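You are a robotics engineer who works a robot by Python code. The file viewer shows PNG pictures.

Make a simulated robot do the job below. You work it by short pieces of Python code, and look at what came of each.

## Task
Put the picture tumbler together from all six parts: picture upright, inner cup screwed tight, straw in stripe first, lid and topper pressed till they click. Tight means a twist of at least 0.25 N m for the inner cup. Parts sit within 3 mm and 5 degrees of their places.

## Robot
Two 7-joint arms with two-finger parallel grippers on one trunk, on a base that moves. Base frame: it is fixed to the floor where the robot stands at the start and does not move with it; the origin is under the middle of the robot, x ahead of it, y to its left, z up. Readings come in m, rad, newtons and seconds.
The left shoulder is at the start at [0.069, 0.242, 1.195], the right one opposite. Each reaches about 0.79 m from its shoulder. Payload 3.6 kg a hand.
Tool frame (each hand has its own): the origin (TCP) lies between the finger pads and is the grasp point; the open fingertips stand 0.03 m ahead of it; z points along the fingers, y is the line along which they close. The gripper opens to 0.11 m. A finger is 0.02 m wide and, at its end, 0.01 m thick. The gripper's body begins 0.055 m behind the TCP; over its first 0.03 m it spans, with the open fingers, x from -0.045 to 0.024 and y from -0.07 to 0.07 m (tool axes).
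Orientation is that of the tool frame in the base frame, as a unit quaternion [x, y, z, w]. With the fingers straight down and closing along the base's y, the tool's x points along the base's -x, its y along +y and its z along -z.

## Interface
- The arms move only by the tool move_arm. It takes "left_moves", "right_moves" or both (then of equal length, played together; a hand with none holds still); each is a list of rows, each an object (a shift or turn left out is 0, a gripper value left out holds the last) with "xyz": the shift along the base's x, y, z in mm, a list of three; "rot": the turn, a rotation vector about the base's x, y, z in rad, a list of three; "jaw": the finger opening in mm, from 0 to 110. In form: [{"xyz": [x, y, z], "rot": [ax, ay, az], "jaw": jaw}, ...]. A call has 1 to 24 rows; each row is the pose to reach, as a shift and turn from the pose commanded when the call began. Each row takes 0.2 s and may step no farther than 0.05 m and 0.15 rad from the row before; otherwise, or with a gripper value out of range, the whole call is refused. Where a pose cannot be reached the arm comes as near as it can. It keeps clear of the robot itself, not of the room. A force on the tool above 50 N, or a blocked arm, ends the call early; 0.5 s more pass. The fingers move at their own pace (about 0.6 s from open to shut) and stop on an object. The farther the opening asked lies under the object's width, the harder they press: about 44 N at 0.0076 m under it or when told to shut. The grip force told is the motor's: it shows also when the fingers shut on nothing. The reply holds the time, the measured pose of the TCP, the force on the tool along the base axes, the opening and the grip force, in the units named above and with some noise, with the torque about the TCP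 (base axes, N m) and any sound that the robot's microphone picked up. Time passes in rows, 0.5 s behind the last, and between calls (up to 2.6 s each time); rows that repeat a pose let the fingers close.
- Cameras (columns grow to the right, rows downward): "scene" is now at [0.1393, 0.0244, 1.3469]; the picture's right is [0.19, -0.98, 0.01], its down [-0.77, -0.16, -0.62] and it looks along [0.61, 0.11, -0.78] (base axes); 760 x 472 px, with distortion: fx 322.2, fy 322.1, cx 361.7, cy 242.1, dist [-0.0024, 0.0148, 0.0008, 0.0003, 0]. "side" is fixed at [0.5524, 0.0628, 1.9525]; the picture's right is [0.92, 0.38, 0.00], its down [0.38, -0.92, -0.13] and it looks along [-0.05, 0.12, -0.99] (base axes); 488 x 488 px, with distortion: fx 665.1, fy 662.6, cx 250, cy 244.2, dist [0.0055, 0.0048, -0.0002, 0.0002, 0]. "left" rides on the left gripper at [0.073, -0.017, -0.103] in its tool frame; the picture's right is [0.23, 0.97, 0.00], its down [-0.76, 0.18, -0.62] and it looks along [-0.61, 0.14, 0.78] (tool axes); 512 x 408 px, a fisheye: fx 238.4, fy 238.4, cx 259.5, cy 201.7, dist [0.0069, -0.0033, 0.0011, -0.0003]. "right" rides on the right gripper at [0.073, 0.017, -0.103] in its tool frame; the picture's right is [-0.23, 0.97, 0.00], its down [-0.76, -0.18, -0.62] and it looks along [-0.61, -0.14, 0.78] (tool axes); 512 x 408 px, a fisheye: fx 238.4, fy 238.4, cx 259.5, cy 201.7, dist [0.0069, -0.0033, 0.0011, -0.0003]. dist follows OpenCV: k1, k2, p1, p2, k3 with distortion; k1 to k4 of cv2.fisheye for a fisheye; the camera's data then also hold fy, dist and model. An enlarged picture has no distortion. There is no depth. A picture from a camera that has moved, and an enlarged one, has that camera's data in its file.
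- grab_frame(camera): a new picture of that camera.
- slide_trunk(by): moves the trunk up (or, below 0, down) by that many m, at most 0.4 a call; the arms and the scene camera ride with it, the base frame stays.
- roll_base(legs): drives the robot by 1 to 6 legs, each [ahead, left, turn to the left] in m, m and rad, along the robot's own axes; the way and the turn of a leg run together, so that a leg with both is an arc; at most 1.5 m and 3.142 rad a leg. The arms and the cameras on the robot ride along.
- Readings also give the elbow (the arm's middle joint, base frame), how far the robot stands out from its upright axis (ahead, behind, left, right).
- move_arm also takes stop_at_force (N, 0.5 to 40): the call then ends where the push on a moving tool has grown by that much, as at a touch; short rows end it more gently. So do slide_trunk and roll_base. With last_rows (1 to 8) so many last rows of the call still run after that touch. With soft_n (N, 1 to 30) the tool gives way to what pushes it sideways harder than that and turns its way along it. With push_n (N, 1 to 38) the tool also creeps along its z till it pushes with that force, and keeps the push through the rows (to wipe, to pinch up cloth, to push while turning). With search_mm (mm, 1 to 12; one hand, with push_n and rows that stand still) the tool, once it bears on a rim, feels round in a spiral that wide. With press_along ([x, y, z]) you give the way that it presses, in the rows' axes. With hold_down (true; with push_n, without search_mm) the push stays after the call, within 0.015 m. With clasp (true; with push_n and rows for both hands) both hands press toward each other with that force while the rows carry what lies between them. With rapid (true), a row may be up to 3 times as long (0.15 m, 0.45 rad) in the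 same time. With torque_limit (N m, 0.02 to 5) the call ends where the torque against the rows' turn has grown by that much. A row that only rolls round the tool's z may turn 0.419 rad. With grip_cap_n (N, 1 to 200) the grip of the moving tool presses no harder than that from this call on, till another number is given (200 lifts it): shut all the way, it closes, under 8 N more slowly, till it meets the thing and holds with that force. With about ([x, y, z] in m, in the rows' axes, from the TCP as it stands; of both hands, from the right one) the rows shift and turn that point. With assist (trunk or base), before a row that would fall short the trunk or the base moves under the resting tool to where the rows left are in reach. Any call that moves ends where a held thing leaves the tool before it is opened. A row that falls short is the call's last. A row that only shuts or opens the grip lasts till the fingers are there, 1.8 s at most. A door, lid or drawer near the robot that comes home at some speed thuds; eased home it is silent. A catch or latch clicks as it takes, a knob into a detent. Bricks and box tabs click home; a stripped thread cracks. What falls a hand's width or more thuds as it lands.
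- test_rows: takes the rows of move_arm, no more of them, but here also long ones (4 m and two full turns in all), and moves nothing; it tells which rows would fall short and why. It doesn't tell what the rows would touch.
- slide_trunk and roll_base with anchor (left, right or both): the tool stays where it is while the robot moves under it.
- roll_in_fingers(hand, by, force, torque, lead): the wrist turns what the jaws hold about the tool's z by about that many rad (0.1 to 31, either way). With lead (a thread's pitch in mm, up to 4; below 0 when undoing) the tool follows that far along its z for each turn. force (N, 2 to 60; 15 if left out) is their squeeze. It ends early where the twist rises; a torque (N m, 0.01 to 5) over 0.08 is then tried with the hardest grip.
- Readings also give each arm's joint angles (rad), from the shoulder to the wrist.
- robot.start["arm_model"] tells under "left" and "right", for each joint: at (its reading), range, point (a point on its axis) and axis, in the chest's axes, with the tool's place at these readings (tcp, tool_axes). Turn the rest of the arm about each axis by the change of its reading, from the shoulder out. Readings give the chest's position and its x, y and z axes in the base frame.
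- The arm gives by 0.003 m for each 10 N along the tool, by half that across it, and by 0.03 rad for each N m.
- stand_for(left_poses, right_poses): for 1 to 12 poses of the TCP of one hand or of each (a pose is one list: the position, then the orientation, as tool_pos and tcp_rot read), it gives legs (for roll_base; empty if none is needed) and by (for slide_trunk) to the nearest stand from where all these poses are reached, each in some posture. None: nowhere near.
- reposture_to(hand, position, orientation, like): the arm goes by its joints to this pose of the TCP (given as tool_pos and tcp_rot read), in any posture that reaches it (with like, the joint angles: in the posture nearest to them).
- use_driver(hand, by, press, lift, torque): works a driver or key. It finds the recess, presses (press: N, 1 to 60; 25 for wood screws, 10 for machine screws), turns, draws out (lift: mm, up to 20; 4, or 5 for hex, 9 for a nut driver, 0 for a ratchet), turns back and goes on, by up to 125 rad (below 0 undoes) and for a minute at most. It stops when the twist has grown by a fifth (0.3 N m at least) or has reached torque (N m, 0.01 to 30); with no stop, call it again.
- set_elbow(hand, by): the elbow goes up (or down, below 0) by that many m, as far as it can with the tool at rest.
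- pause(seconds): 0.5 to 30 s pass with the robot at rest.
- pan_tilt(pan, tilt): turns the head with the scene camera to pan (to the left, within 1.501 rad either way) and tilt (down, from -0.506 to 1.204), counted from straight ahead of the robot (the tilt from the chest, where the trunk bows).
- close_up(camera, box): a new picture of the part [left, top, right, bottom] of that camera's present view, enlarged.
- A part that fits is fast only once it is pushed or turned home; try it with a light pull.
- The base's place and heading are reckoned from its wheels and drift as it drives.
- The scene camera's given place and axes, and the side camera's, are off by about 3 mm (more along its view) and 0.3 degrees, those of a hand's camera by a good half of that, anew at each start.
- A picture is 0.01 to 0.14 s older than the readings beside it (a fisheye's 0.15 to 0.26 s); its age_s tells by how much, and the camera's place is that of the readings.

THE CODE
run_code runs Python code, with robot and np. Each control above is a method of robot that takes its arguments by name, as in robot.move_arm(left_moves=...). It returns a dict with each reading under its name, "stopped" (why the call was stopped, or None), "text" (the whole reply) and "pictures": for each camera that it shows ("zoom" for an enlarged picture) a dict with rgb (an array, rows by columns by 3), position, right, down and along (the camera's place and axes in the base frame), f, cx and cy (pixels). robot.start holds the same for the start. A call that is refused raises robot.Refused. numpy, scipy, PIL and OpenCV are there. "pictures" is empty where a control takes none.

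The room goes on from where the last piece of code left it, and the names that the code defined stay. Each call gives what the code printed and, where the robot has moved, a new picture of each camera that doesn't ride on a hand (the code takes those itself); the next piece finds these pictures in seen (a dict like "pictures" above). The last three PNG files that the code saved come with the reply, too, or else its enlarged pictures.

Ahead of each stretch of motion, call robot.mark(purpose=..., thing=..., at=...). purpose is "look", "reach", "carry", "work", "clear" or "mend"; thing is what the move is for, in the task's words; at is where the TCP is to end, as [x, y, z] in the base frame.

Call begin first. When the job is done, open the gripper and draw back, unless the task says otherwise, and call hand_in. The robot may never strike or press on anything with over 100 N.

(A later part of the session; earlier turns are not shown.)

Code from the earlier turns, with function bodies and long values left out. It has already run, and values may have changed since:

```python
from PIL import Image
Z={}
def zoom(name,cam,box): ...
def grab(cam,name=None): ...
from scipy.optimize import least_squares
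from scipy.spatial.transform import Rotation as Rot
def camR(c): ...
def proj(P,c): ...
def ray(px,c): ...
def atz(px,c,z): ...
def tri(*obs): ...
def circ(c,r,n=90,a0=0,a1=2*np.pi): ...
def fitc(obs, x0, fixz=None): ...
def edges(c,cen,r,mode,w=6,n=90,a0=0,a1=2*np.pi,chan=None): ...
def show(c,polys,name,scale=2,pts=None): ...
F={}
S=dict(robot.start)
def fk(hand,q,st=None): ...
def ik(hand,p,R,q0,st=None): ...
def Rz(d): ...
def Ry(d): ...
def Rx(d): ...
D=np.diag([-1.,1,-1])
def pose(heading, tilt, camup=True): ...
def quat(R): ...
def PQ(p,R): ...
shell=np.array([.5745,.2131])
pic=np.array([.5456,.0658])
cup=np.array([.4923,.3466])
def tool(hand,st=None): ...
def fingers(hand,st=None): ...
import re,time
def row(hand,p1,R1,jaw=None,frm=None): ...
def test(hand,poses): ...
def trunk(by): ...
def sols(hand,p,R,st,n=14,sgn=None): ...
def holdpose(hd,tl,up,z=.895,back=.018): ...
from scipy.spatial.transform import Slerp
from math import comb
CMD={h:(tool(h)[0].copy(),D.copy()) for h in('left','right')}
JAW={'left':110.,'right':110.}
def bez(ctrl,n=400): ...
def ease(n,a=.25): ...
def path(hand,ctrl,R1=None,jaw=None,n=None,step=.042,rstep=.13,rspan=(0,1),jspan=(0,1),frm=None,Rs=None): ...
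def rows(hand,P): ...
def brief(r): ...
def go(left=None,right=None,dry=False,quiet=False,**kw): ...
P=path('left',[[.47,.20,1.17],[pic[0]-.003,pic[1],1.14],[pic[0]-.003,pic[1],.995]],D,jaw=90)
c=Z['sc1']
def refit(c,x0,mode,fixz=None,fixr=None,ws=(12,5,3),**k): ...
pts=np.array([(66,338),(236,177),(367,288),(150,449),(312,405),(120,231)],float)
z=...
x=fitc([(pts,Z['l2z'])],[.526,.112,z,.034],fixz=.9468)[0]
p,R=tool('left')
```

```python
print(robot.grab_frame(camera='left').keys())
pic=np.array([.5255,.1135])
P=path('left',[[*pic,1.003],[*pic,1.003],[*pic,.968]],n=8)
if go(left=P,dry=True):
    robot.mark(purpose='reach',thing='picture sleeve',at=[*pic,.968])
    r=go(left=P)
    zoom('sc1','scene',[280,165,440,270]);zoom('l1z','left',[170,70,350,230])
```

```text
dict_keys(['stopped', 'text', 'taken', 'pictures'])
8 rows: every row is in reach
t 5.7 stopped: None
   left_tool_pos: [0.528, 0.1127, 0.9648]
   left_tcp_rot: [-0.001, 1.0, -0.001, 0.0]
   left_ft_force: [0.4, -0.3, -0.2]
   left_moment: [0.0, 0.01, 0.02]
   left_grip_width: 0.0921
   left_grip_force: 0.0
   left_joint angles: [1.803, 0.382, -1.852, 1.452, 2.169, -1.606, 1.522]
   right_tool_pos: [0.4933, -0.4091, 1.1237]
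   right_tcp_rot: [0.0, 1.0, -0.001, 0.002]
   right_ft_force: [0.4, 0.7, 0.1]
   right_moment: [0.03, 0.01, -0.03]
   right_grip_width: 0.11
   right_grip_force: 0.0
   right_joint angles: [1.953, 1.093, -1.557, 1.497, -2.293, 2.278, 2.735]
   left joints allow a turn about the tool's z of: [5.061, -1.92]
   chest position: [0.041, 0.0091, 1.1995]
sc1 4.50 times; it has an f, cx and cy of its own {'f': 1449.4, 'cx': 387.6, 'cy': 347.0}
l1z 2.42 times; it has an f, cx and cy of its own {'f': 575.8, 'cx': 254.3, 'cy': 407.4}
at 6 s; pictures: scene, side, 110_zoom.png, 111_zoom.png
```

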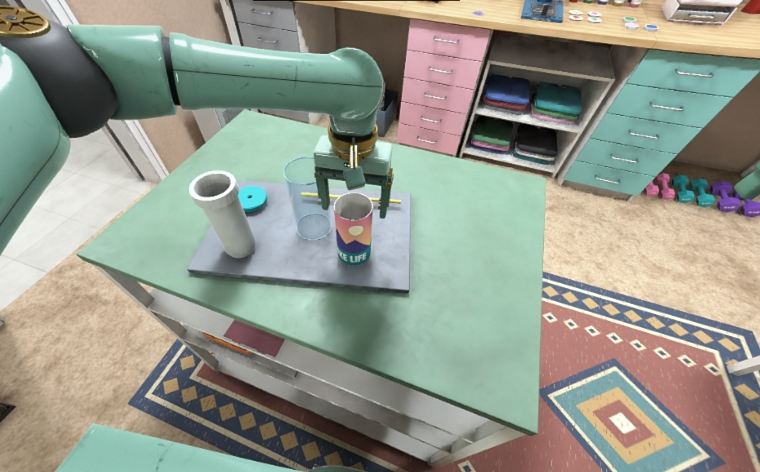

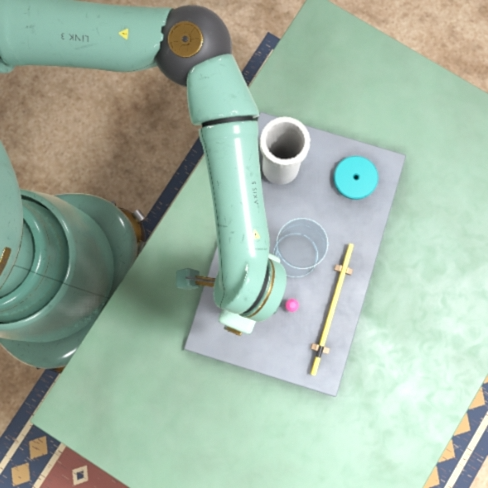

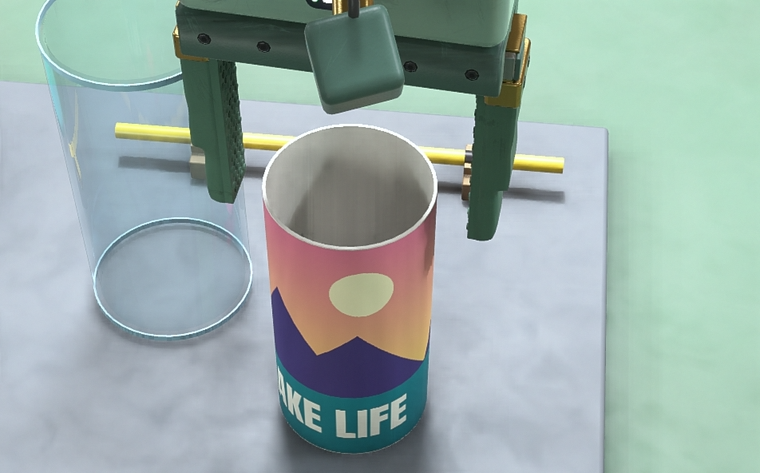

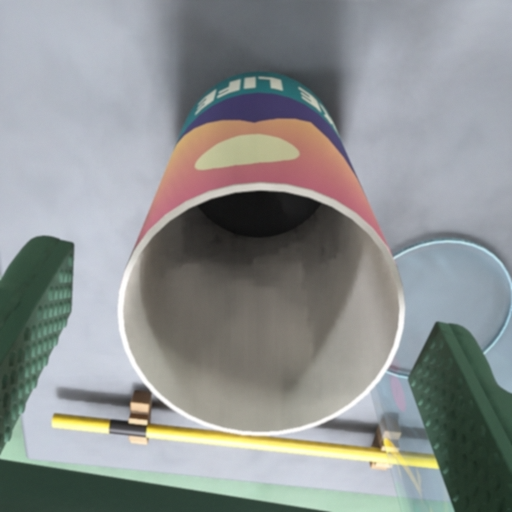

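```python
CAMT={}
for h in('left','right'):
    c=robot.start['pictures'][h];p,R=tool(h,robot.start);CAMT[h]=((c['position']-p)@R,camR(c)@R);print(CAMT[h][0])
def toolc(hand,c=None):
    c=c or robot.grab_frame(camera=hand)['pictures'][hand]
    R=camR(c).T@CAMT[hand][1];return c['position']-R@CAMT[hand][0],R
print(toolc('left',Z['l2z'])[0],toolc('left',Z['l1z'])[0],toolc('left')[0],toolc('right')[0])
print(robot.grab_frame(camera='left')['taken'])
print('pic sc',refit(Z['sc1'],[.5259,.1122,.9468,.0338],'down',fixz=.9468,ws=(3,2)))
pts=np.array([(119,315),(260,183),(405,310),(262,435)],float)
x=fitc([(pts,Z['l1z'])],[.526,.112,.95,.034],fixz=.9513)[0]
print('pic hand',x,refit(Z['l1z'],x,'down',fixr=.0338,ws=(3,2)))
show(Z['sc1'],[fingers('left')],'a')
```

```text
[ 0.0711 -0.016  -0.1026]
[ 0.0724  0.0164 -0.1042]
[0.5415 0.0648 0.9961] [0.5268 0.1123 0.9663] [0.5268 0.1123 0.9663] [ 0.4933 -0.4092  1.1237]

pic sc (array([0.5257, 0.1129, 0.9468, 0.034 ]), 0.106)
pic hand [0.5237 0.114  0.9513 0.0334] (array([0.5244, 0.1139, 0.9502, 0.0338]), 0.061)
at 6 s; pictures: a.png
```

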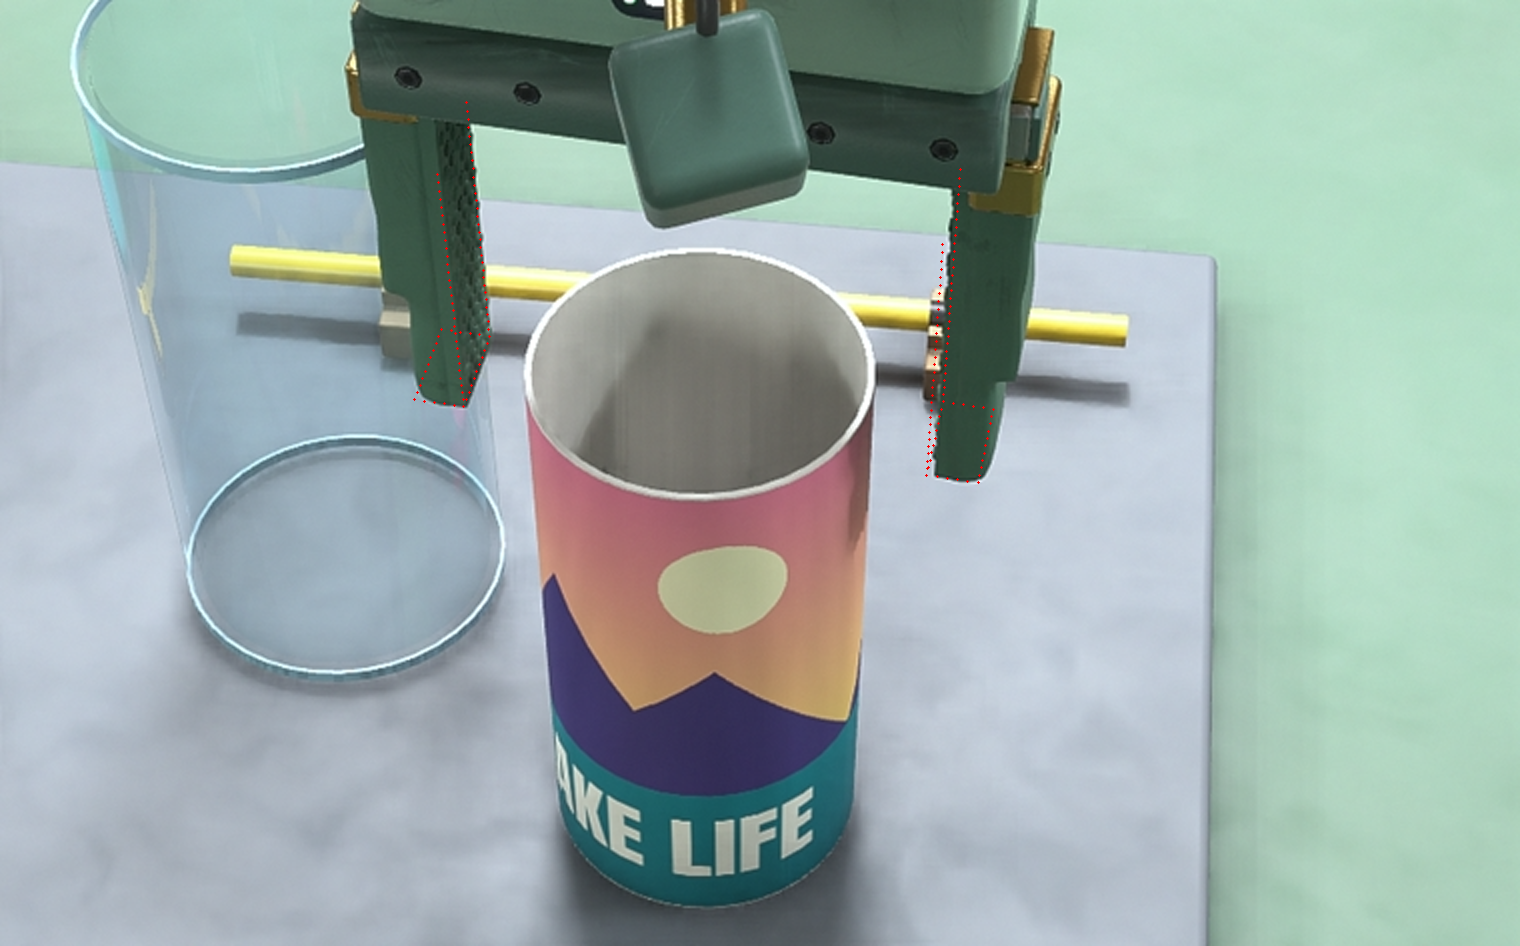

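```python
p=CMD['left'][0]+[-.0005,.001,0]
r=go(left=[(p,D,0)]*2,grip_cap_n=7)
zoom('sc1','scene',[280,165,440,270]);print(toolc('left')[0])
print('pic sc',refit(Z['sc1'],[.5259,.1122,.9468,.0338],'down',fixz=.9468,ws=(5,3,2)))
P=path('left',[[*pic,1.16],[*pic,1.20],[*shell,1.18],[*shell,1.138]],step=.035)
for a in P:print(a[0],'gap',np.linalg.norm(a[0][:2]-shell)-.0725,'bottom over rim',a[0][2]-.152-.974)
go(left=P,dry=True)
```

```text
t 7.0 stopped: None
   left_tool_pos: [0.527, 0.1126, 0.9666]
   left_tcp_rot: [-0.001, 1.0, -0.001, 0.001]
   left_ft_force: [-0.4, 0.1, -0.5]
   left_moment: [-0.01, -0.02, 0.06]
   left_grip_width: 0.0788
   left_grip_force: 0.1
   left_joint angles: [1.806, 0.386, -1.854, 1.463, 2.166, -1.604, 1.527]
   right_tool_pos: [0.4945, -0.4086, 1.124]
   right_tcp_rot: [0.0, 1.0, -0.001, 0.002]
   right_ft_force: [0.3, 0.0, -0.7]
   right_moment: [-0.02, -0.02, 0.0]
   right_grip_width: 0.11
   right_grip_force: 0.0
   right_joint angles: [1.953, 1.093, -1.557, 1.497, -2.293, 2.278, 2.735]
   left joints allow a turn about the tool's z of: [5.061, -1.92]
   chest position: [0.0409, 0.0093, 1.1995]
sc1 4.50 times; it has an f, cx and cy of its own {'f': 1449.4, 'cx': 387.6, 'cy': 347.0}
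[0.526  0.1124 0.9674]
pic sc (array([0.5258, 0.1128, 0.9468, 0.034 ]), 0.101)
[0.525  0.1145 0.9772] gap 0.03785882936179416 bottom over rim -0.14882099587763187
[0.5251 0.1144 0.999 ] gap 0.03790155924818424 bottom over rim -0.1269900399077677
[0.5253 0.1145 1.0321] gap 0.03770885528938683 bottom over rim -0.09393816446517278
[0.5259 0.1153 1.0668] gap 0.036676911002609724 bottom over rim -0.059162405619769376
[0.5273 0.118  1.1015] gap 0.033690410286098926 bottom over rim -0.024507687593376848
[0.5308 0.1247 1.1354] gap 0.026118502074442704 bottom over rim 0.00938933142442211
[0.5392 0.1415 1.1641] gap 0.007321685452017168 bottom over rim 0.038114840953357376
[0.5537 0.1709 1.1732] gap -0.025411809730587313 bottom over rim 0.04721035011539265
[0.5673 0.1986 1.1627] gap -0.05629896947033561 bottom over rim 0.03666015519434396
[0.5737 0.2114 1.1468] gap -0.07064308194739302 bottom over rim 0.020783511628906015
[0.5745 0.2131 1.138 ] gap -0.0725 bottom over rim 0.0119999999999999
11 rows: every row is in reach
at 8 s; pictures: scene, side, 117_zoom.png
```

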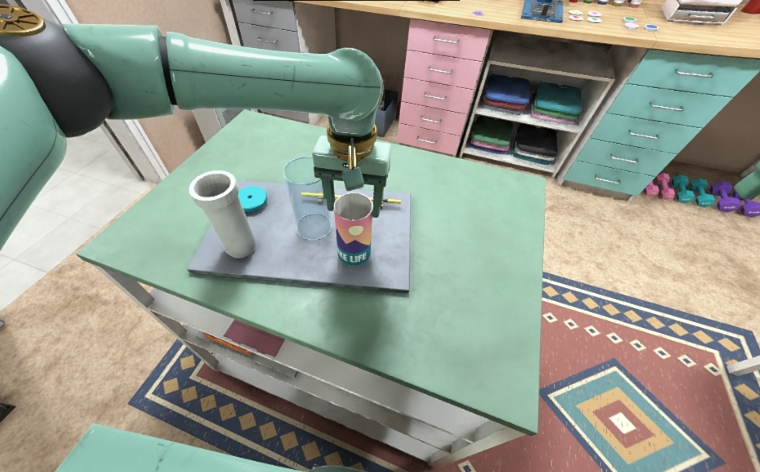

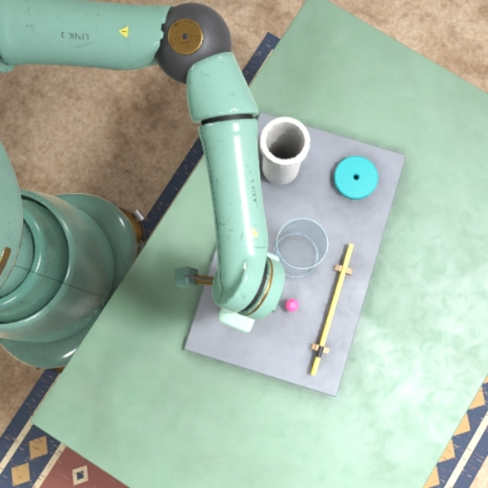

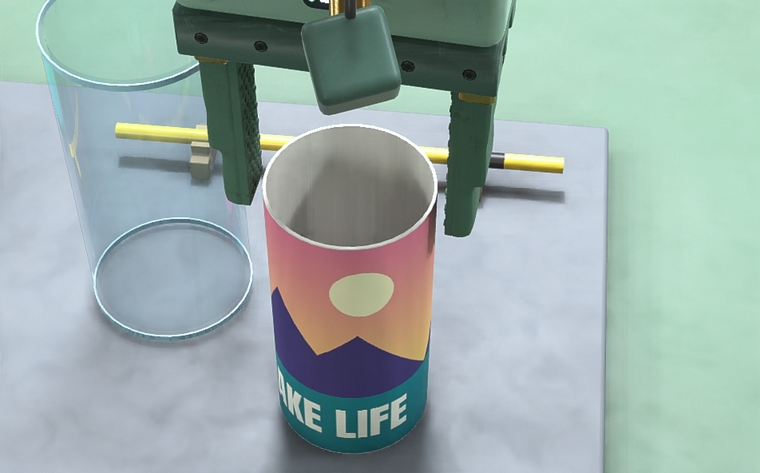

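```python
r=go(left=[(CMD['left'][0],D,0)]*3)
if r['left_grip_force']>4 and r['left_grip_width']<.070:
    zoom('sc1','scene',[280,165,440,270]);t1=toolc('left')[0];print(t1)
    print('pic sc',refit(Z['sc1'],[.5259,.1122,.9468,.0338],'down',fixz=.9468,ws=(5,3,2)))
    P=path('left',[[*pic,1.15],[*pic,1.19],[*shell,1.17],[*shell,1.138]],step=.033)
    robot.mark(purpose='carry',thing='picture sleeve',at=[*shell,1.007])
    r=go(left=P)
    zoom('sc1','scene',[200,70,400,245]);zoom('l1z','left',[195,55,325,185])
```

```text
t 8.6 stopped: None
   left_tool_pos: [0.5266, 0.1122, 0.9677]
   left_tcp_rot: [-0.001, 1.0, -0.001, 0.0]
   left_ft_force: [-0.2, 0.4, 0.3]
   left_mean force: [0.13, -0.35, -0.12]
   left_moment: [-0.01, 0.02, -0.02]
   left_grip_width: 0.0669
   left_grip_force: 9.1
   left_joint angles: [1.805, 0.386, -1.85, 1.457, 2.168, -1.604, 1.524]
   right_tool_pos: [0.4946, -0.4088, 1.1239]
   right_tcp_rot: [0.0, 1.0, -0.001, 0.002]
   right_ft_force: [0.0, 0.7, -0.5]
   right_mean force: [-0.01, -0.37, 0.02]
   right_moment: [0.0, 0.01, 0.02]
   right_grip_width: 0.11
   right_grip_force: 0.1
   right_joint angles: [1.953, 1.093, -1.557, 1.497, -2.293, 2.278, 2.735]
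   left joints allow a turn about the tool's z of: [5.061, -1.92]
   chest position: [0.041, 0.0092, 1.1995]
sc1 4.50 times; it has an f, cx and cy of its own {'f': 1449.4, 'cx': 387.6, 'cy': 347.0}
[0.5265 0.1126 0.9669]
pic sc (array([0.5269, 0.1129, 0.9468, 0.034 ]), 0.098)
t 11.4 stopped: None
   left_tool_pos: [0.5768, 0.2124, 1.1363]
   left_tcp_rot: [-0.001, 1.0, -0.001, 0.0]
   left_ft_force: [-0.5, 0.3, -0.6]
   left_moment: [0.01, -0.01, 0.01]
   left_grip_width: 0.0669
   left_grip_force: 8.7
   left_joint angles: [2.07, 0.476, -1.794, 1.169, 2.562, -2.03, 1.347]
   right_tool_pos: [0.4945, -0.4089, 1.1239]
   right_tcp_rot: [0.0, 1.0, -0.001, 0.002]
   right_ft_force: [0.1, -1.0, -0.2]
   right_moment: [-0.02, 0.0, 0.01]
   right_grip_width: 0.11
   right_grip_force: 0.0
   right_joint angles: [1.953, 1.094, -1.557, 1.497, -2.293, 2.276, 2.735]
   left joints allow a turn about the tool's z of: [4.887, -1.92]
   chest position: [0.041, 0.0092, 1.1995]
sc1 2.70 times; it has an f, cx and cy of its own {'f': 869.1, 'cx': 546.3, 'cy': 464.6}
l1z 3.27 times; it has an f, cx and cy of its own {'f': 780.1, 'cx': 253.9, 'cy': 566.8}
at 11 s; pictures: scene, side, 122_zoom.png, 125_zoom.png, 126_zoom.png
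```

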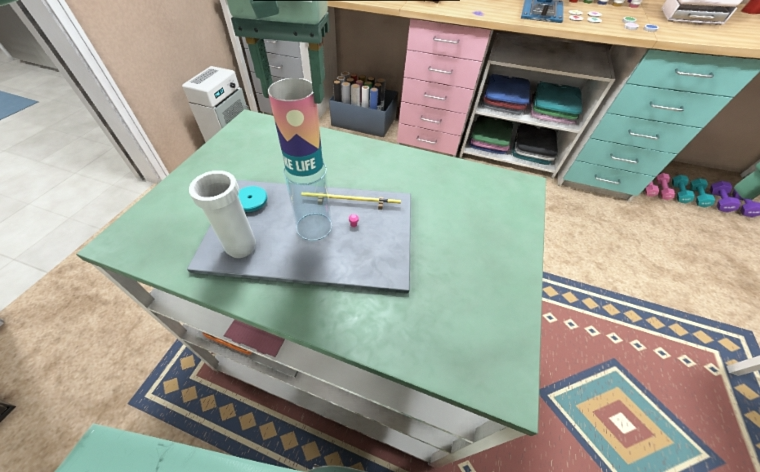

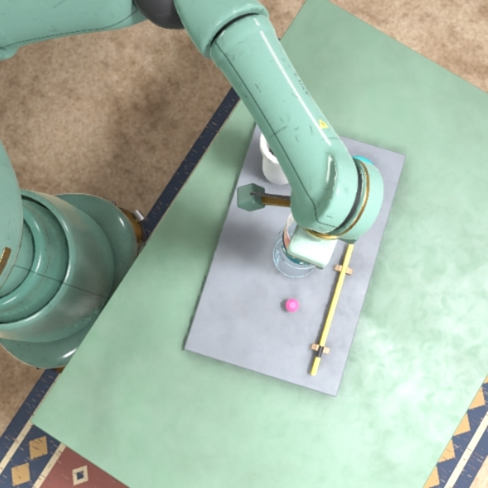

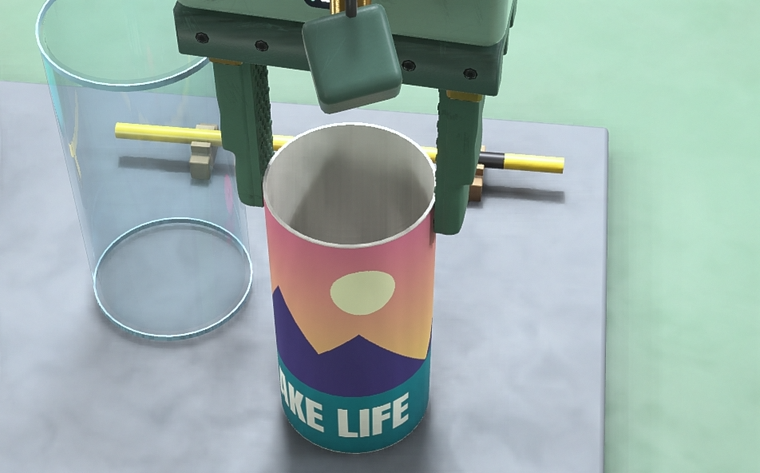

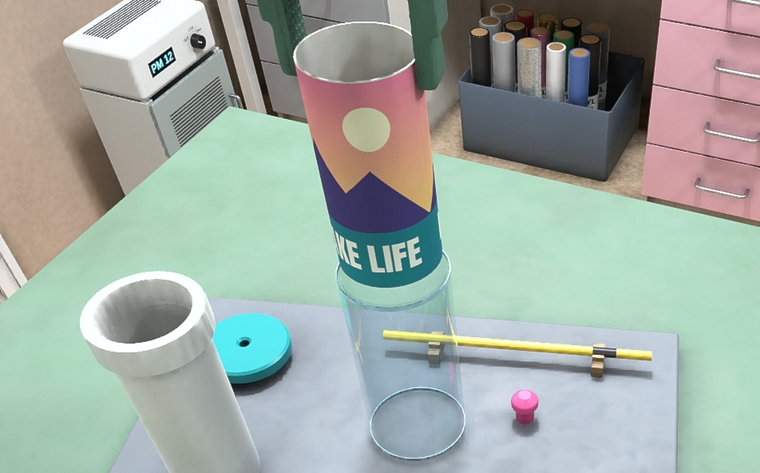

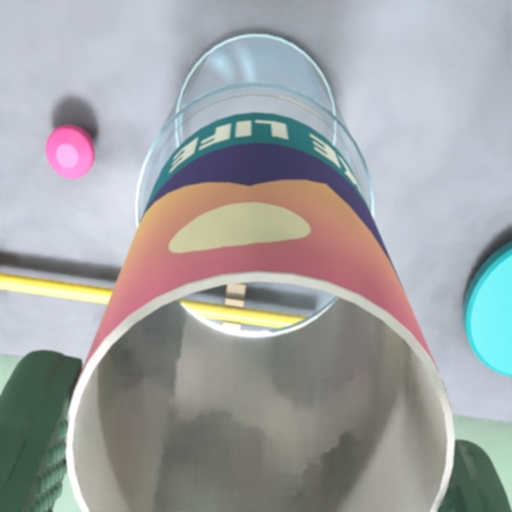

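```python
zoom('sc2','scene',[245,135,370,213]);zoom('l2z','left',[222,75,300,153]);zoom('sd2','side',[260,207,341,288]);print(toolc('left'))
```

```text
sc2 6.05 times; it has an f, cx and cy of its own {'f': 1948.8, 'cx': 707.9, 'cy': 648.6}
l2z 5.57 times; it has an f, cx and cy of its own {'f': 1327.9, 'cx': 246.4, 'cy': 787.2}
sd2 6.00 times; it has an f, cx and cy of its own {'f': 3991.0, 'cx': -59.3, 'cy': 224.0}
(array([0.576 , 0.2129, 1.1364]), array([[-1.    , -0.0005, -0.001 ],
       [-0.0005,  1.    , -0.0044],
       [ 0.001 , -0.0044, -1.    ]]))
at 11 s; pictures: 128_zoom.png, 129_zoom.png, 130_zoom.png
```

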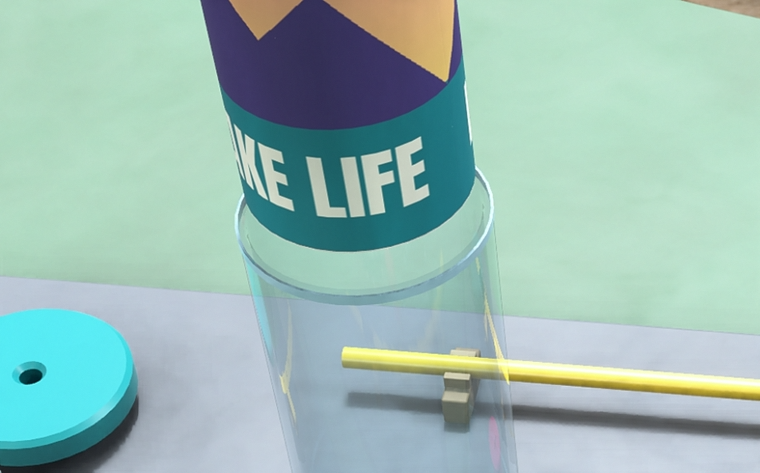

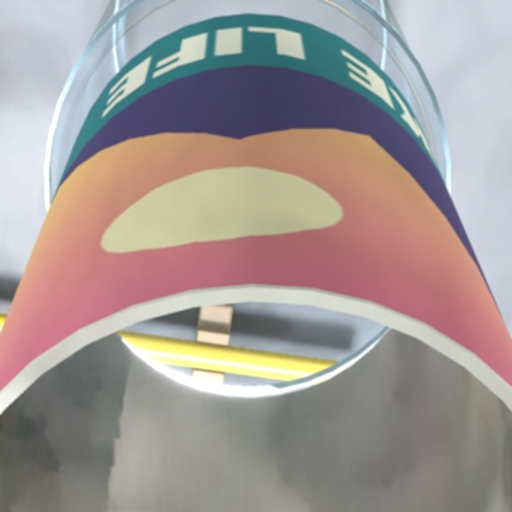

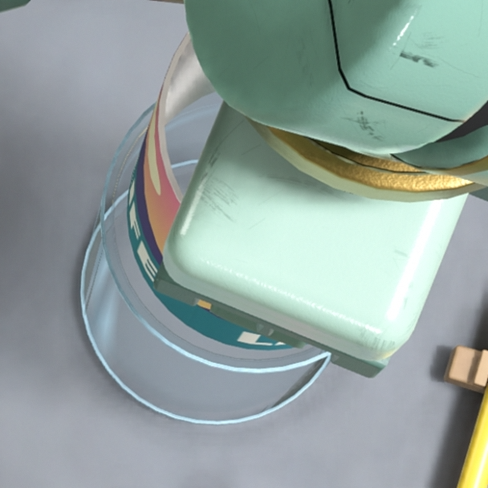

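```python
rad=np.radians
zb=.812+(1.1364-.9669)
print('zb',zb)
print('sc bottom',refit(Z['sc2'],[.576,.2125,zb,.0338],'up',fixz=zb,fixr=.0338,ws=(10,4,2),a0=rad(125),a1=rad(280),chan=[1,0,0]))
print('sc shell',refit(Z['sc2'],[.5747,.2125,.9706,.038],'ridge',fixz=.9706,fixr=.0379,ws=(3,2),a0=rad(110),a1=rad(310)))
print('sd bottom',refit(Z['sd2'],[.576,.2138,zb,.0338],'up',fixz=zb,fixr=.0338,ws=(10,4,2),a0=rad(200),a1=rad(305),chan=[1,0,0]))
print('sd shell',refit(Z['sd2'],[.5743,.2138,.9706,.038],'ridge',fixz=.9706,fixr=.0379,ws=(3,2),a0=rad(180),a1=rad(310)))
print('hand bottom',refit(Z['l2z'],[.575,.2138,zb+.0035,.0338],'up',fixz=zb+.0035,fixr=.0338,ws=(12,4,2),a0=rad(125),a1=rad(250),chan=[1,0,0]))
print('hand shell',fitc([(np.array([(48,170),(60,100),(115,12),(400,40),(447,165),(240,391),(180,379)],float),Z['l2z'])],[.574,.213,.974,.038],fixz=.974))
print('hand top',refit(Z['l1z'],[.575,.2138,zb+.1385,.0338],'down',fixr=.0338,ws=(12,4,2)))
print('sc top',refit(Z['sc1'],[.576,.2125,zb+.135,.0338],'down',fixz=zb+.135,fixr=.034,ws=(4,2)))
```

```text
zb 0.9815000000000002
sc bottom (array([0.5768, 0.2132, 0.9815, 0.0338]), 0.042)
sc shell (array([0.576 , 0.2125, 0.9706, 0.0379]), 0.241)
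sd bottom (array([0.5757, 0.2143, 0.9815, 0.0338]), 0.026)
sd shell (array([0.5738, 0.2137, 0.9706, 0.0379]), 0.15)
hand bottom (array([0.5742, 0.2134, 0.985 , 0.0338]), 0.05)
hand shell (array([0.5726, 0.2123, 0.974 , 0.0377]), np.float64(0.23012896029843027))
hand top (array([0.5748, 0.2142, 1.1211, 0.0338]), 0.051)
sc top (array([0.5774, 0.2138, 1.1165, 0.034 ]), 0.268)
at 11 s; pictures: none, as the robot has not moved
```

```python
xy=shell+[-.0012,-.0005]
P=[(np.r_[xy,z],D,None) for z in [1.133,1.128,1.12,1.11,1.09,1.07,1.05,1.03,1.015,1.007]]
r=go(left=P,stop_at_force=3)
zoom('sc1','scene',[230,125,400,245]);print(toolc('left')[0])
```

```text
t 16.9 stopped: None
   left_tool_pos: [0.5765, 0.2127, 1.0069]
   left_tcp_rot: [-0.001, 1.0, -0.001, 0.0]
   left_ft_force: [0.2, -0.1, 0.2]
   left_moment: [0.06, 0.03, -0.01]
   left_grip_width: 0.0669
   left_grip_force: 8.7
   left_joint angles: [1.829, 0.529, -1.785, 1.286, 2.255, -1.756, 1.281]
   right_tool_pos: [0.4944, -0.4087, 1.124]
   right_tcp_rot: [0.0, 1.0, -0.001, 0.002]
   right_ft_force: [-0.2, 0.0, -0.4]
   right_moment: [0.0, 0.02, 0.03]
   right_grip_width: 0.11
   right_grip_force: 0.1
   right_joint angles: [1.953, 1.093, -1.557, 1.497, -2.293, 2.276, 2.735]
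   left joints allow a turn about the tool's z of: [4.712, -2.094]
   chest position: [0.0409, 0.0093, 1.1995]
sc1 3.93 times; it has an f, cx and cy of its own {'f': 1266.5, 'cx': 563.4, 'cy': 460.9}
[0.5746 0.2107 1.0078]
at 17 s; pictures: scene, side, 133_zoom.png
```

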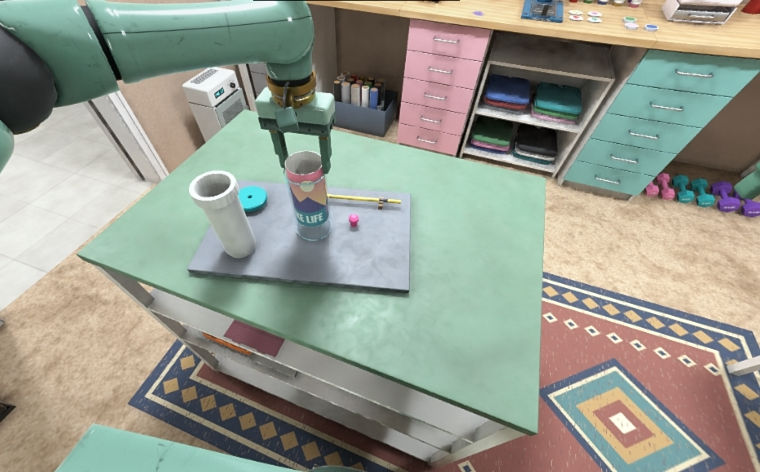

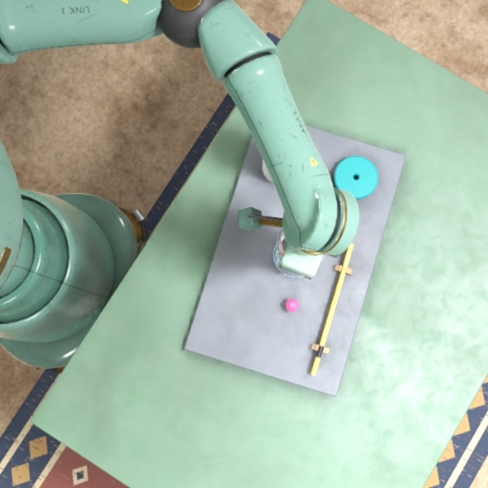

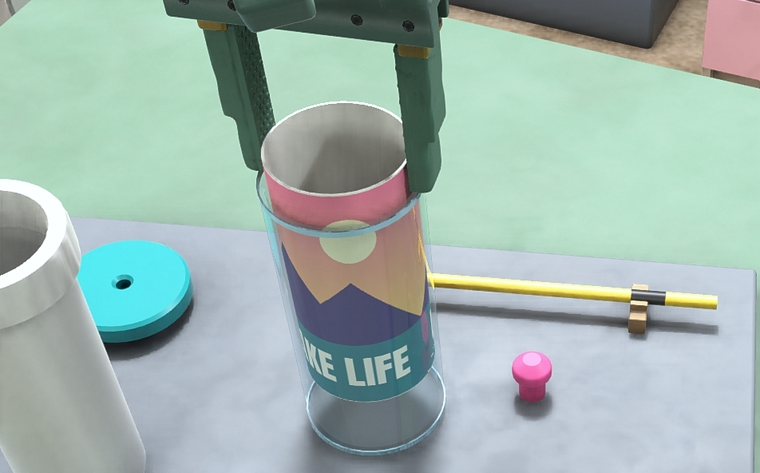

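```python
robot.mark(purpose='clear',thing='picture sleeve',at=CMD['left'][0].tolist())
r=go(left=[(CMD['left'][0],D,76)],quiet=True);print(r['left_grip_width'],[l for l in r['text'].split('\n') if 'sound' in l or 'heard' in l])
zoom('sc1','scene',[230,125,400,245])
print('sc shell',refit(Z['sc1'],[.5747,.2125,.9706,.038],'ridge',fixz=.9706,fixr=.0379,ws=(4,2)))
RC=Rz(72)@D
PL=path('left',[[*shell,1.07],[*cup,1.09],[*cup,1.032]],RC,jaw=96,rspan=(.1,.95),jspan=(0,.5))
ph,RH=holdpose(72,76,False,z=.897)
pre=ph-RH[:,2]*.075
PR=path('right',[[.46,-.25,1.06],pre-RH[:,2]*.15,pre],RH,rspan=(0,.9))
print(len(PL),len(PR),pre)
go(left=PL,right=PR,dry=True)
go(left=PL+[([*cup,1.0],RC,None),([*cup,1.18],RC,None),([*shell,1.19],RC,None),([*shell,1.01],RC,None)],right=PR+[(ph,RH,None)],dry=True)
```

```text
0.0766 []
sc1 3.93 times; it has an f, cx and cy of its own {'f': 1266.5, 'cx': 563.4, 'cy': 460.9}
sc shell (array([0.5736, 0.214 , 0.9706, 0.0379]), 0.714)
15 20 [0.5466 0.1273 0.9195]
20 rows: every row is in reach
21 rows: every row is in reach
at 18 s; pictures: scene, side, 137_zoom.png
```

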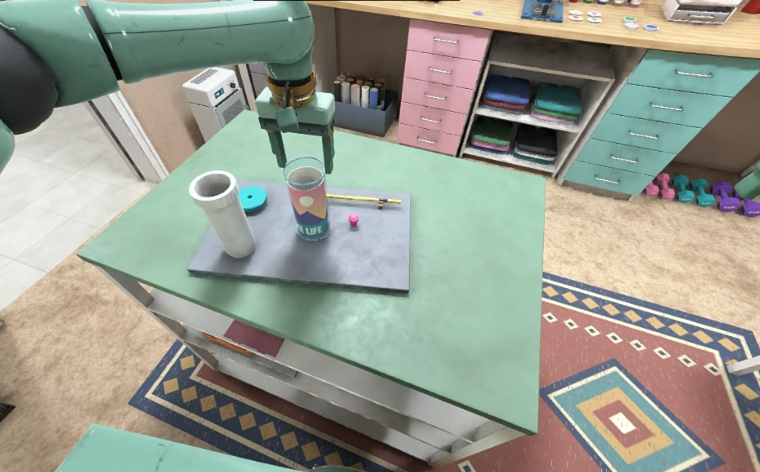

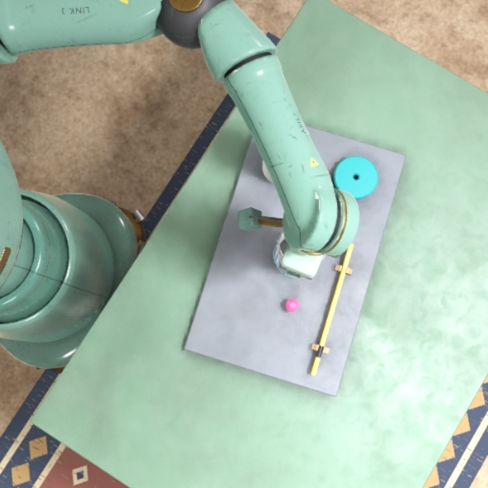

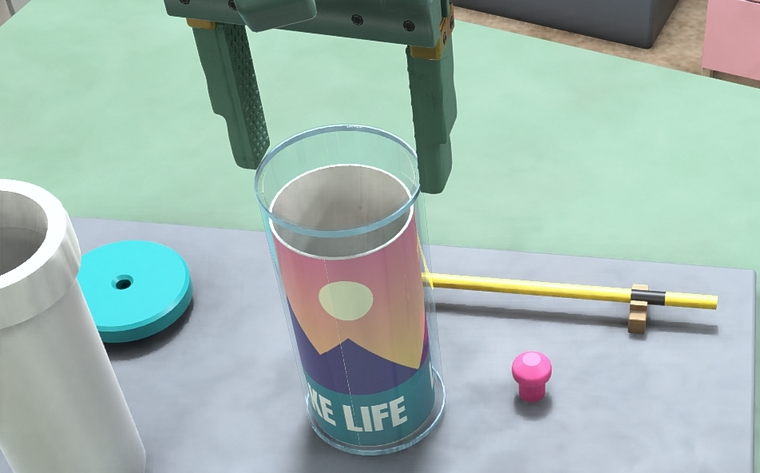

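```python
zoom('sc2','scene',[245,150,380,245])
c=Z['sc2']
st_=refit(c,[.5747,.2125,.9706,.038],'ridge',fixz=.9706,fixr=.0379,ws=(6,3,2));print(st_)
sb_=refit(c,[.5751,.2128,.8158,.038],'ridge',fixz=.8158,fixr=.0379,ws=(3,2),a0=rad(120),a1=rad(320));print(sb_)
pt_=refit(c,[.5747,.2125,.9508,.033],'ridge',fixz=.9508,fixr=.0332,ws=(6,3,2));print(pt_)
show(c,[circ([.5747,.2124,.9706],.0379),circ([.5751,.2128,.8158],.0379),circ([.5747,.2125,.9508],.0337),circ([.5751,.2128,.816],.0337)],'a')
zoom('l1z','left',[170,70,350,230]);Image.fromarray(Z['l1z']['rgb']).save('b.png')
```

```text
sc2 4.97 times; it has an f, cx and cy of its own {'f': 1599.8, 'cx': 624.5, 'cy': 457.9}
(array([0.5748, 0.2133, 0.9706, 0.0379]), 0.316)
(array([0.5749, 0.2127, 0.8158, 0.0379]), 0.146)
(array([0.5744, 0.2145, 0.9508, 0.0332]), 0.111)
l1z 2.42 times; it has an f, cx and cy of its own {'f': 575.8, 'cx': 254.3, 'cy': 407.4}
at 18 s; pictures: a.png, b.png
```

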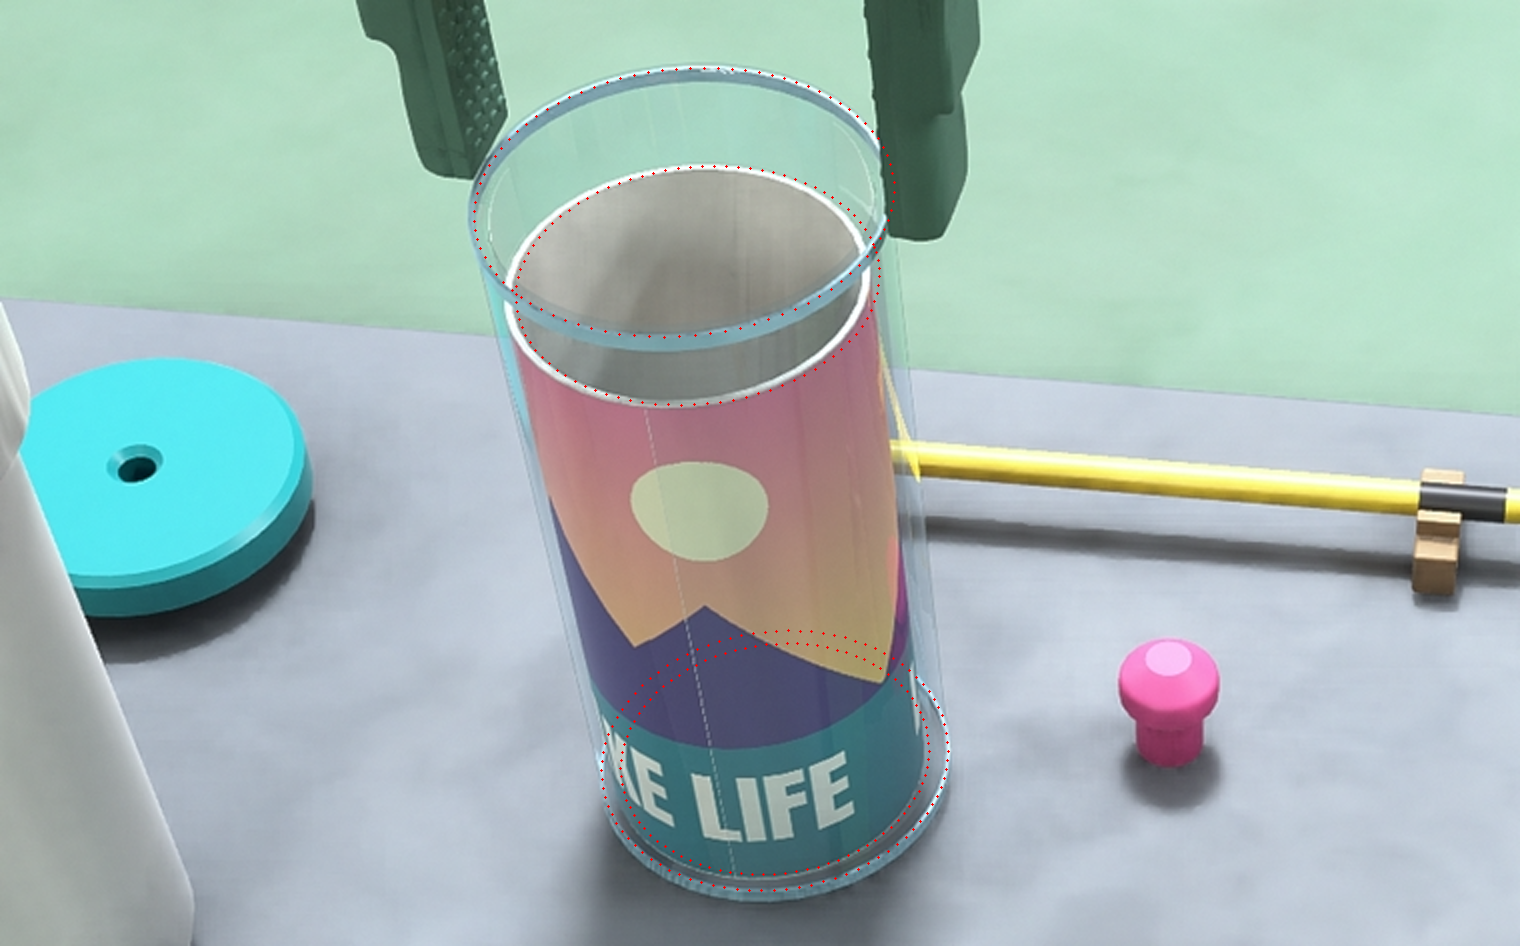

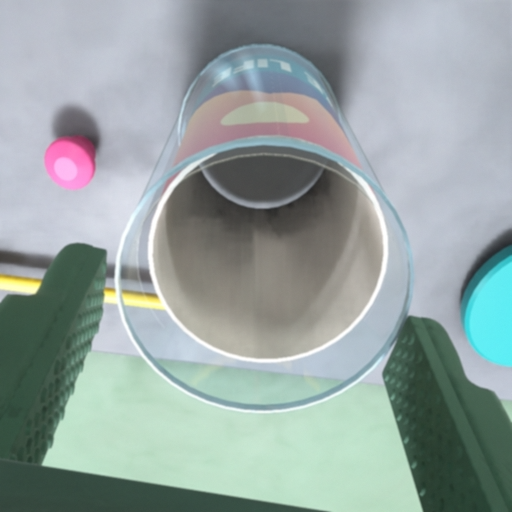

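```python
PL=path('left',[[*shell,1.07],[*cup,1.09],[*cup,1.032]],RC,jaw=96,rspan=(.1,.95),jspan=(0,.5),n=len(PR))
robot.mark(purpose='reach',thing='inner cup (left hand) and outer shell (right hand)',at=[*cup,1.0])
r=go(left=PL,right=PR)
print(CMD['left'][0],toolc('left')[0],CMD['right'][0],toolc('right')[0])
zoom('sc1','scene',[140,120,440,300]);zoom('l1z','left',[170,70,350,230]);grab('right','r1')
show(Z['sc1'],[fingers('left'),fingers('right'),circ([.4926,.3461,.9821],.0373)],'a');Image.fromarray(Z['l1z']['rgb']).save('b.png')
```

```text
t 22.8 stopped: None
   left_tool_pos: [0.4961, 0.3453, 1.0297]
   left_tcp_rot: [-0.589, 0.808, 0.001, 0.001]
   left_ft_force: [0.0, 0.1, -0.1]
   left_moment: [-0.01, -0.02, 0.0]
   left_grip_width: 0.0967
   left_grip_force: 0.0
   left_joint angles: [2.121, 0.96, -2.07, 1.677, 2.293, -1.684, 2.41]
   right_tool_pos: [0.5483, 0.126, 0.9189]
   right_tcp_rot: [-0.462, 0.638, 0.362, 0.499]
   right_ft_force: [-0.4, -0.4, -0.2]
   right_moment: [0.02, -0.04, 0.01]
   right_grip_width: 0.11
   right_grip_force: 0.3
   right_joint angles: [0.738, 0.023, -0.719, 1.244, -1.939, 0.798, 1.899]
   left joints allow a turn about the tool's z of: [6.109, -0.698]
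   right joints allow a turn about the tool's z of: [1.222, -4.887]
   chest position: [0.0417, 0.0094, 1.1998]
[0.4923 0.3466 1.032 ] [0.4964 0.3451 1.0302] [0.5466 0.1273 0.9195] [0.5485 0.1251 0.9193]
sc1 2.54 times; it has an f, cx and cy of its own {'f': 817.2, 'cx': 561.3, 'cy': 317.8}
l1z 2.42 times; it has an f, cx and cy of its own {'f': 575.8, 'cx': 254.3, 'cy': 407.4}
at 23 s; pictures: scene, side, r1.png, a.png, b.png
```

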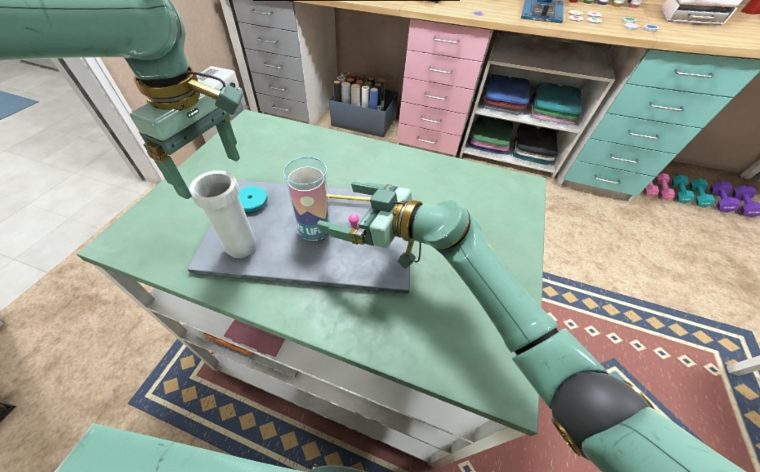

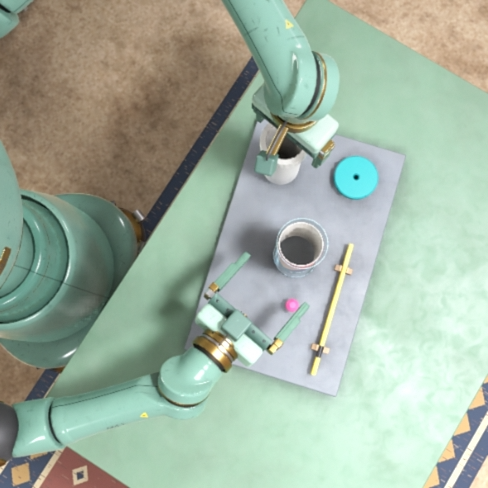

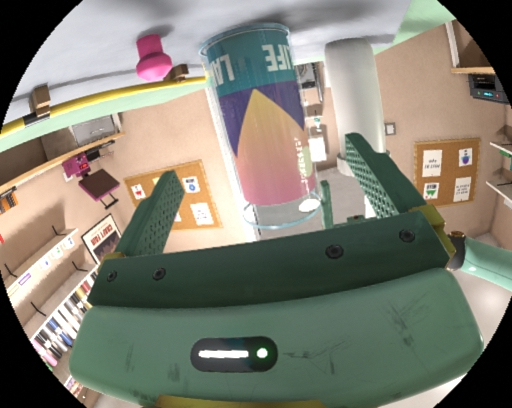

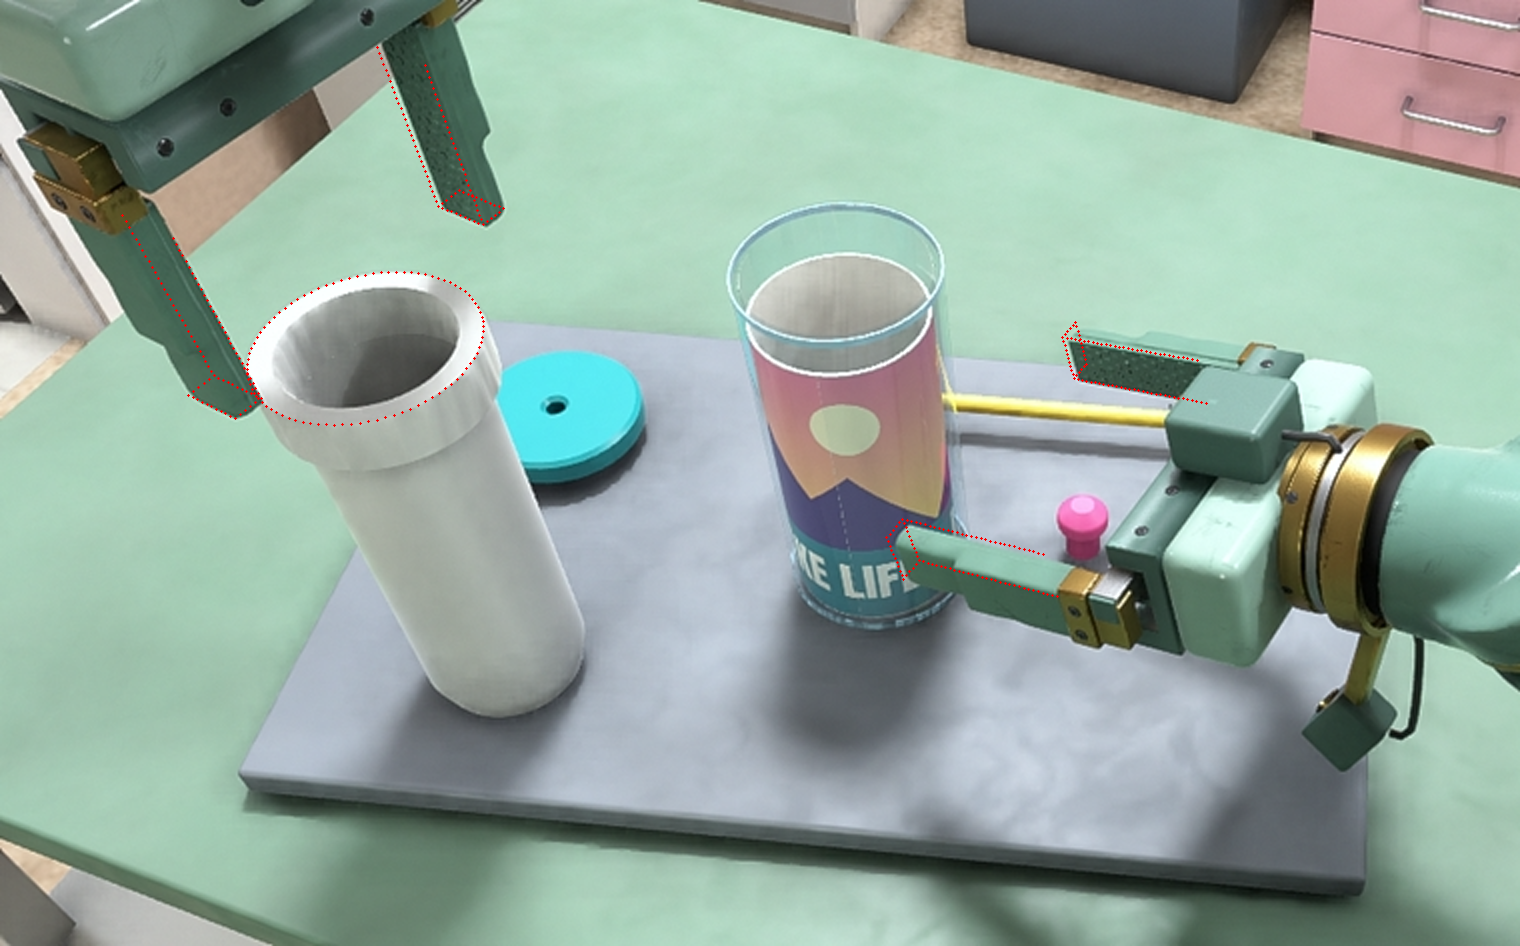

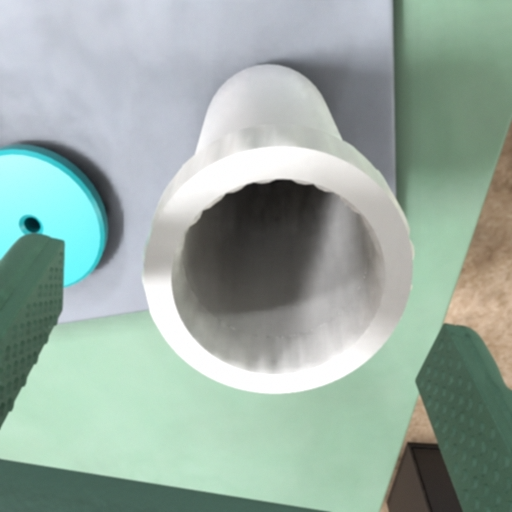

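```python
def intool(hand,c):
    d=dict(c);d['position']=CAMT[hand][0];d['right'],d['down'],d['along']=CAMT[hand][1];return d
ct=intool('left',Z['l1z'])
for z in(.027,.03):
    q=atz([(65,241),(63,307),(443,324),(416,380)],ct,z);print(q,q.mean(0))
x=fitc([(np.array([(142,275),(278,394),(413,265),(280,146)],float),Z['l1z'])],[*cup,.9856,.0373],fixz=.9856)[0];print(x)
x,e=refit(Z['l1z'],x,'any',fixr=.0373,ws=(3,2));print('cup hand',x,e)
p,R=toolc('left');print('in tool',(x[:3]-p)@R)
zoom('sd1','side',[205,205,335,335]);c=Z['sd1']
print('shell sd',refit(c,[.5743,.2138,.9706,.038],'ridge',fixz=.9706,fixr=.0379,ws=(3,2)))
show(c,[fingers('right')],'a')
zoom('sd2','side',[245,90,345,190]);show(Z['sd2'],[fingers('left')],'b')
print(S['robot x, y, heading'],S['chest axes'])
```

```text
[[ 0.0086 -0.0468  0.027 ]
 [-0.0092 -0.0468  0.027 ]
 [ 0.008   0.0489  0.027 ]
 [-0.0102  0.0492  0.027 ]] [-0.0007  0.0011  0.027 ]
[[ 0.0072 -0.0475  0.03  ]
 [-0.0111 -0.0475  0.03  ]
 [ 0.0066  0.0504  0.03  ]
 [-0.0121  0.0507  0.03  ]] [-0.0023  0.0015  0.03  ]
[0.4896 0.3477 0.9856 0.0376]
cup hand [0.4895 0.3473 0.9859 0.0373] 0.027
in tool [0.     0.0073 0.0442]
sd1 3.74 times; it has an f, cx and cy of its own {'f': 2486.8, 'cx': 169.1, 'cy': 146.9}
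shell sd (array([0.5743, 0.2138, 0.9706, 0.0379]), 0.079)
sd2 4.87 times; it has an f, cx and cy of its own {'f': 3236.3, 'cx': 24.9, 'cy': 752.7}
[0.0016, 0.0009, 0.001] [[0.9913, 0.0, -0.1316], [-0.001, 1.0, -0.0078], [0.1316, 0.0078, 0.9913]]
at 23 s; pictures: a.png, b.png
```

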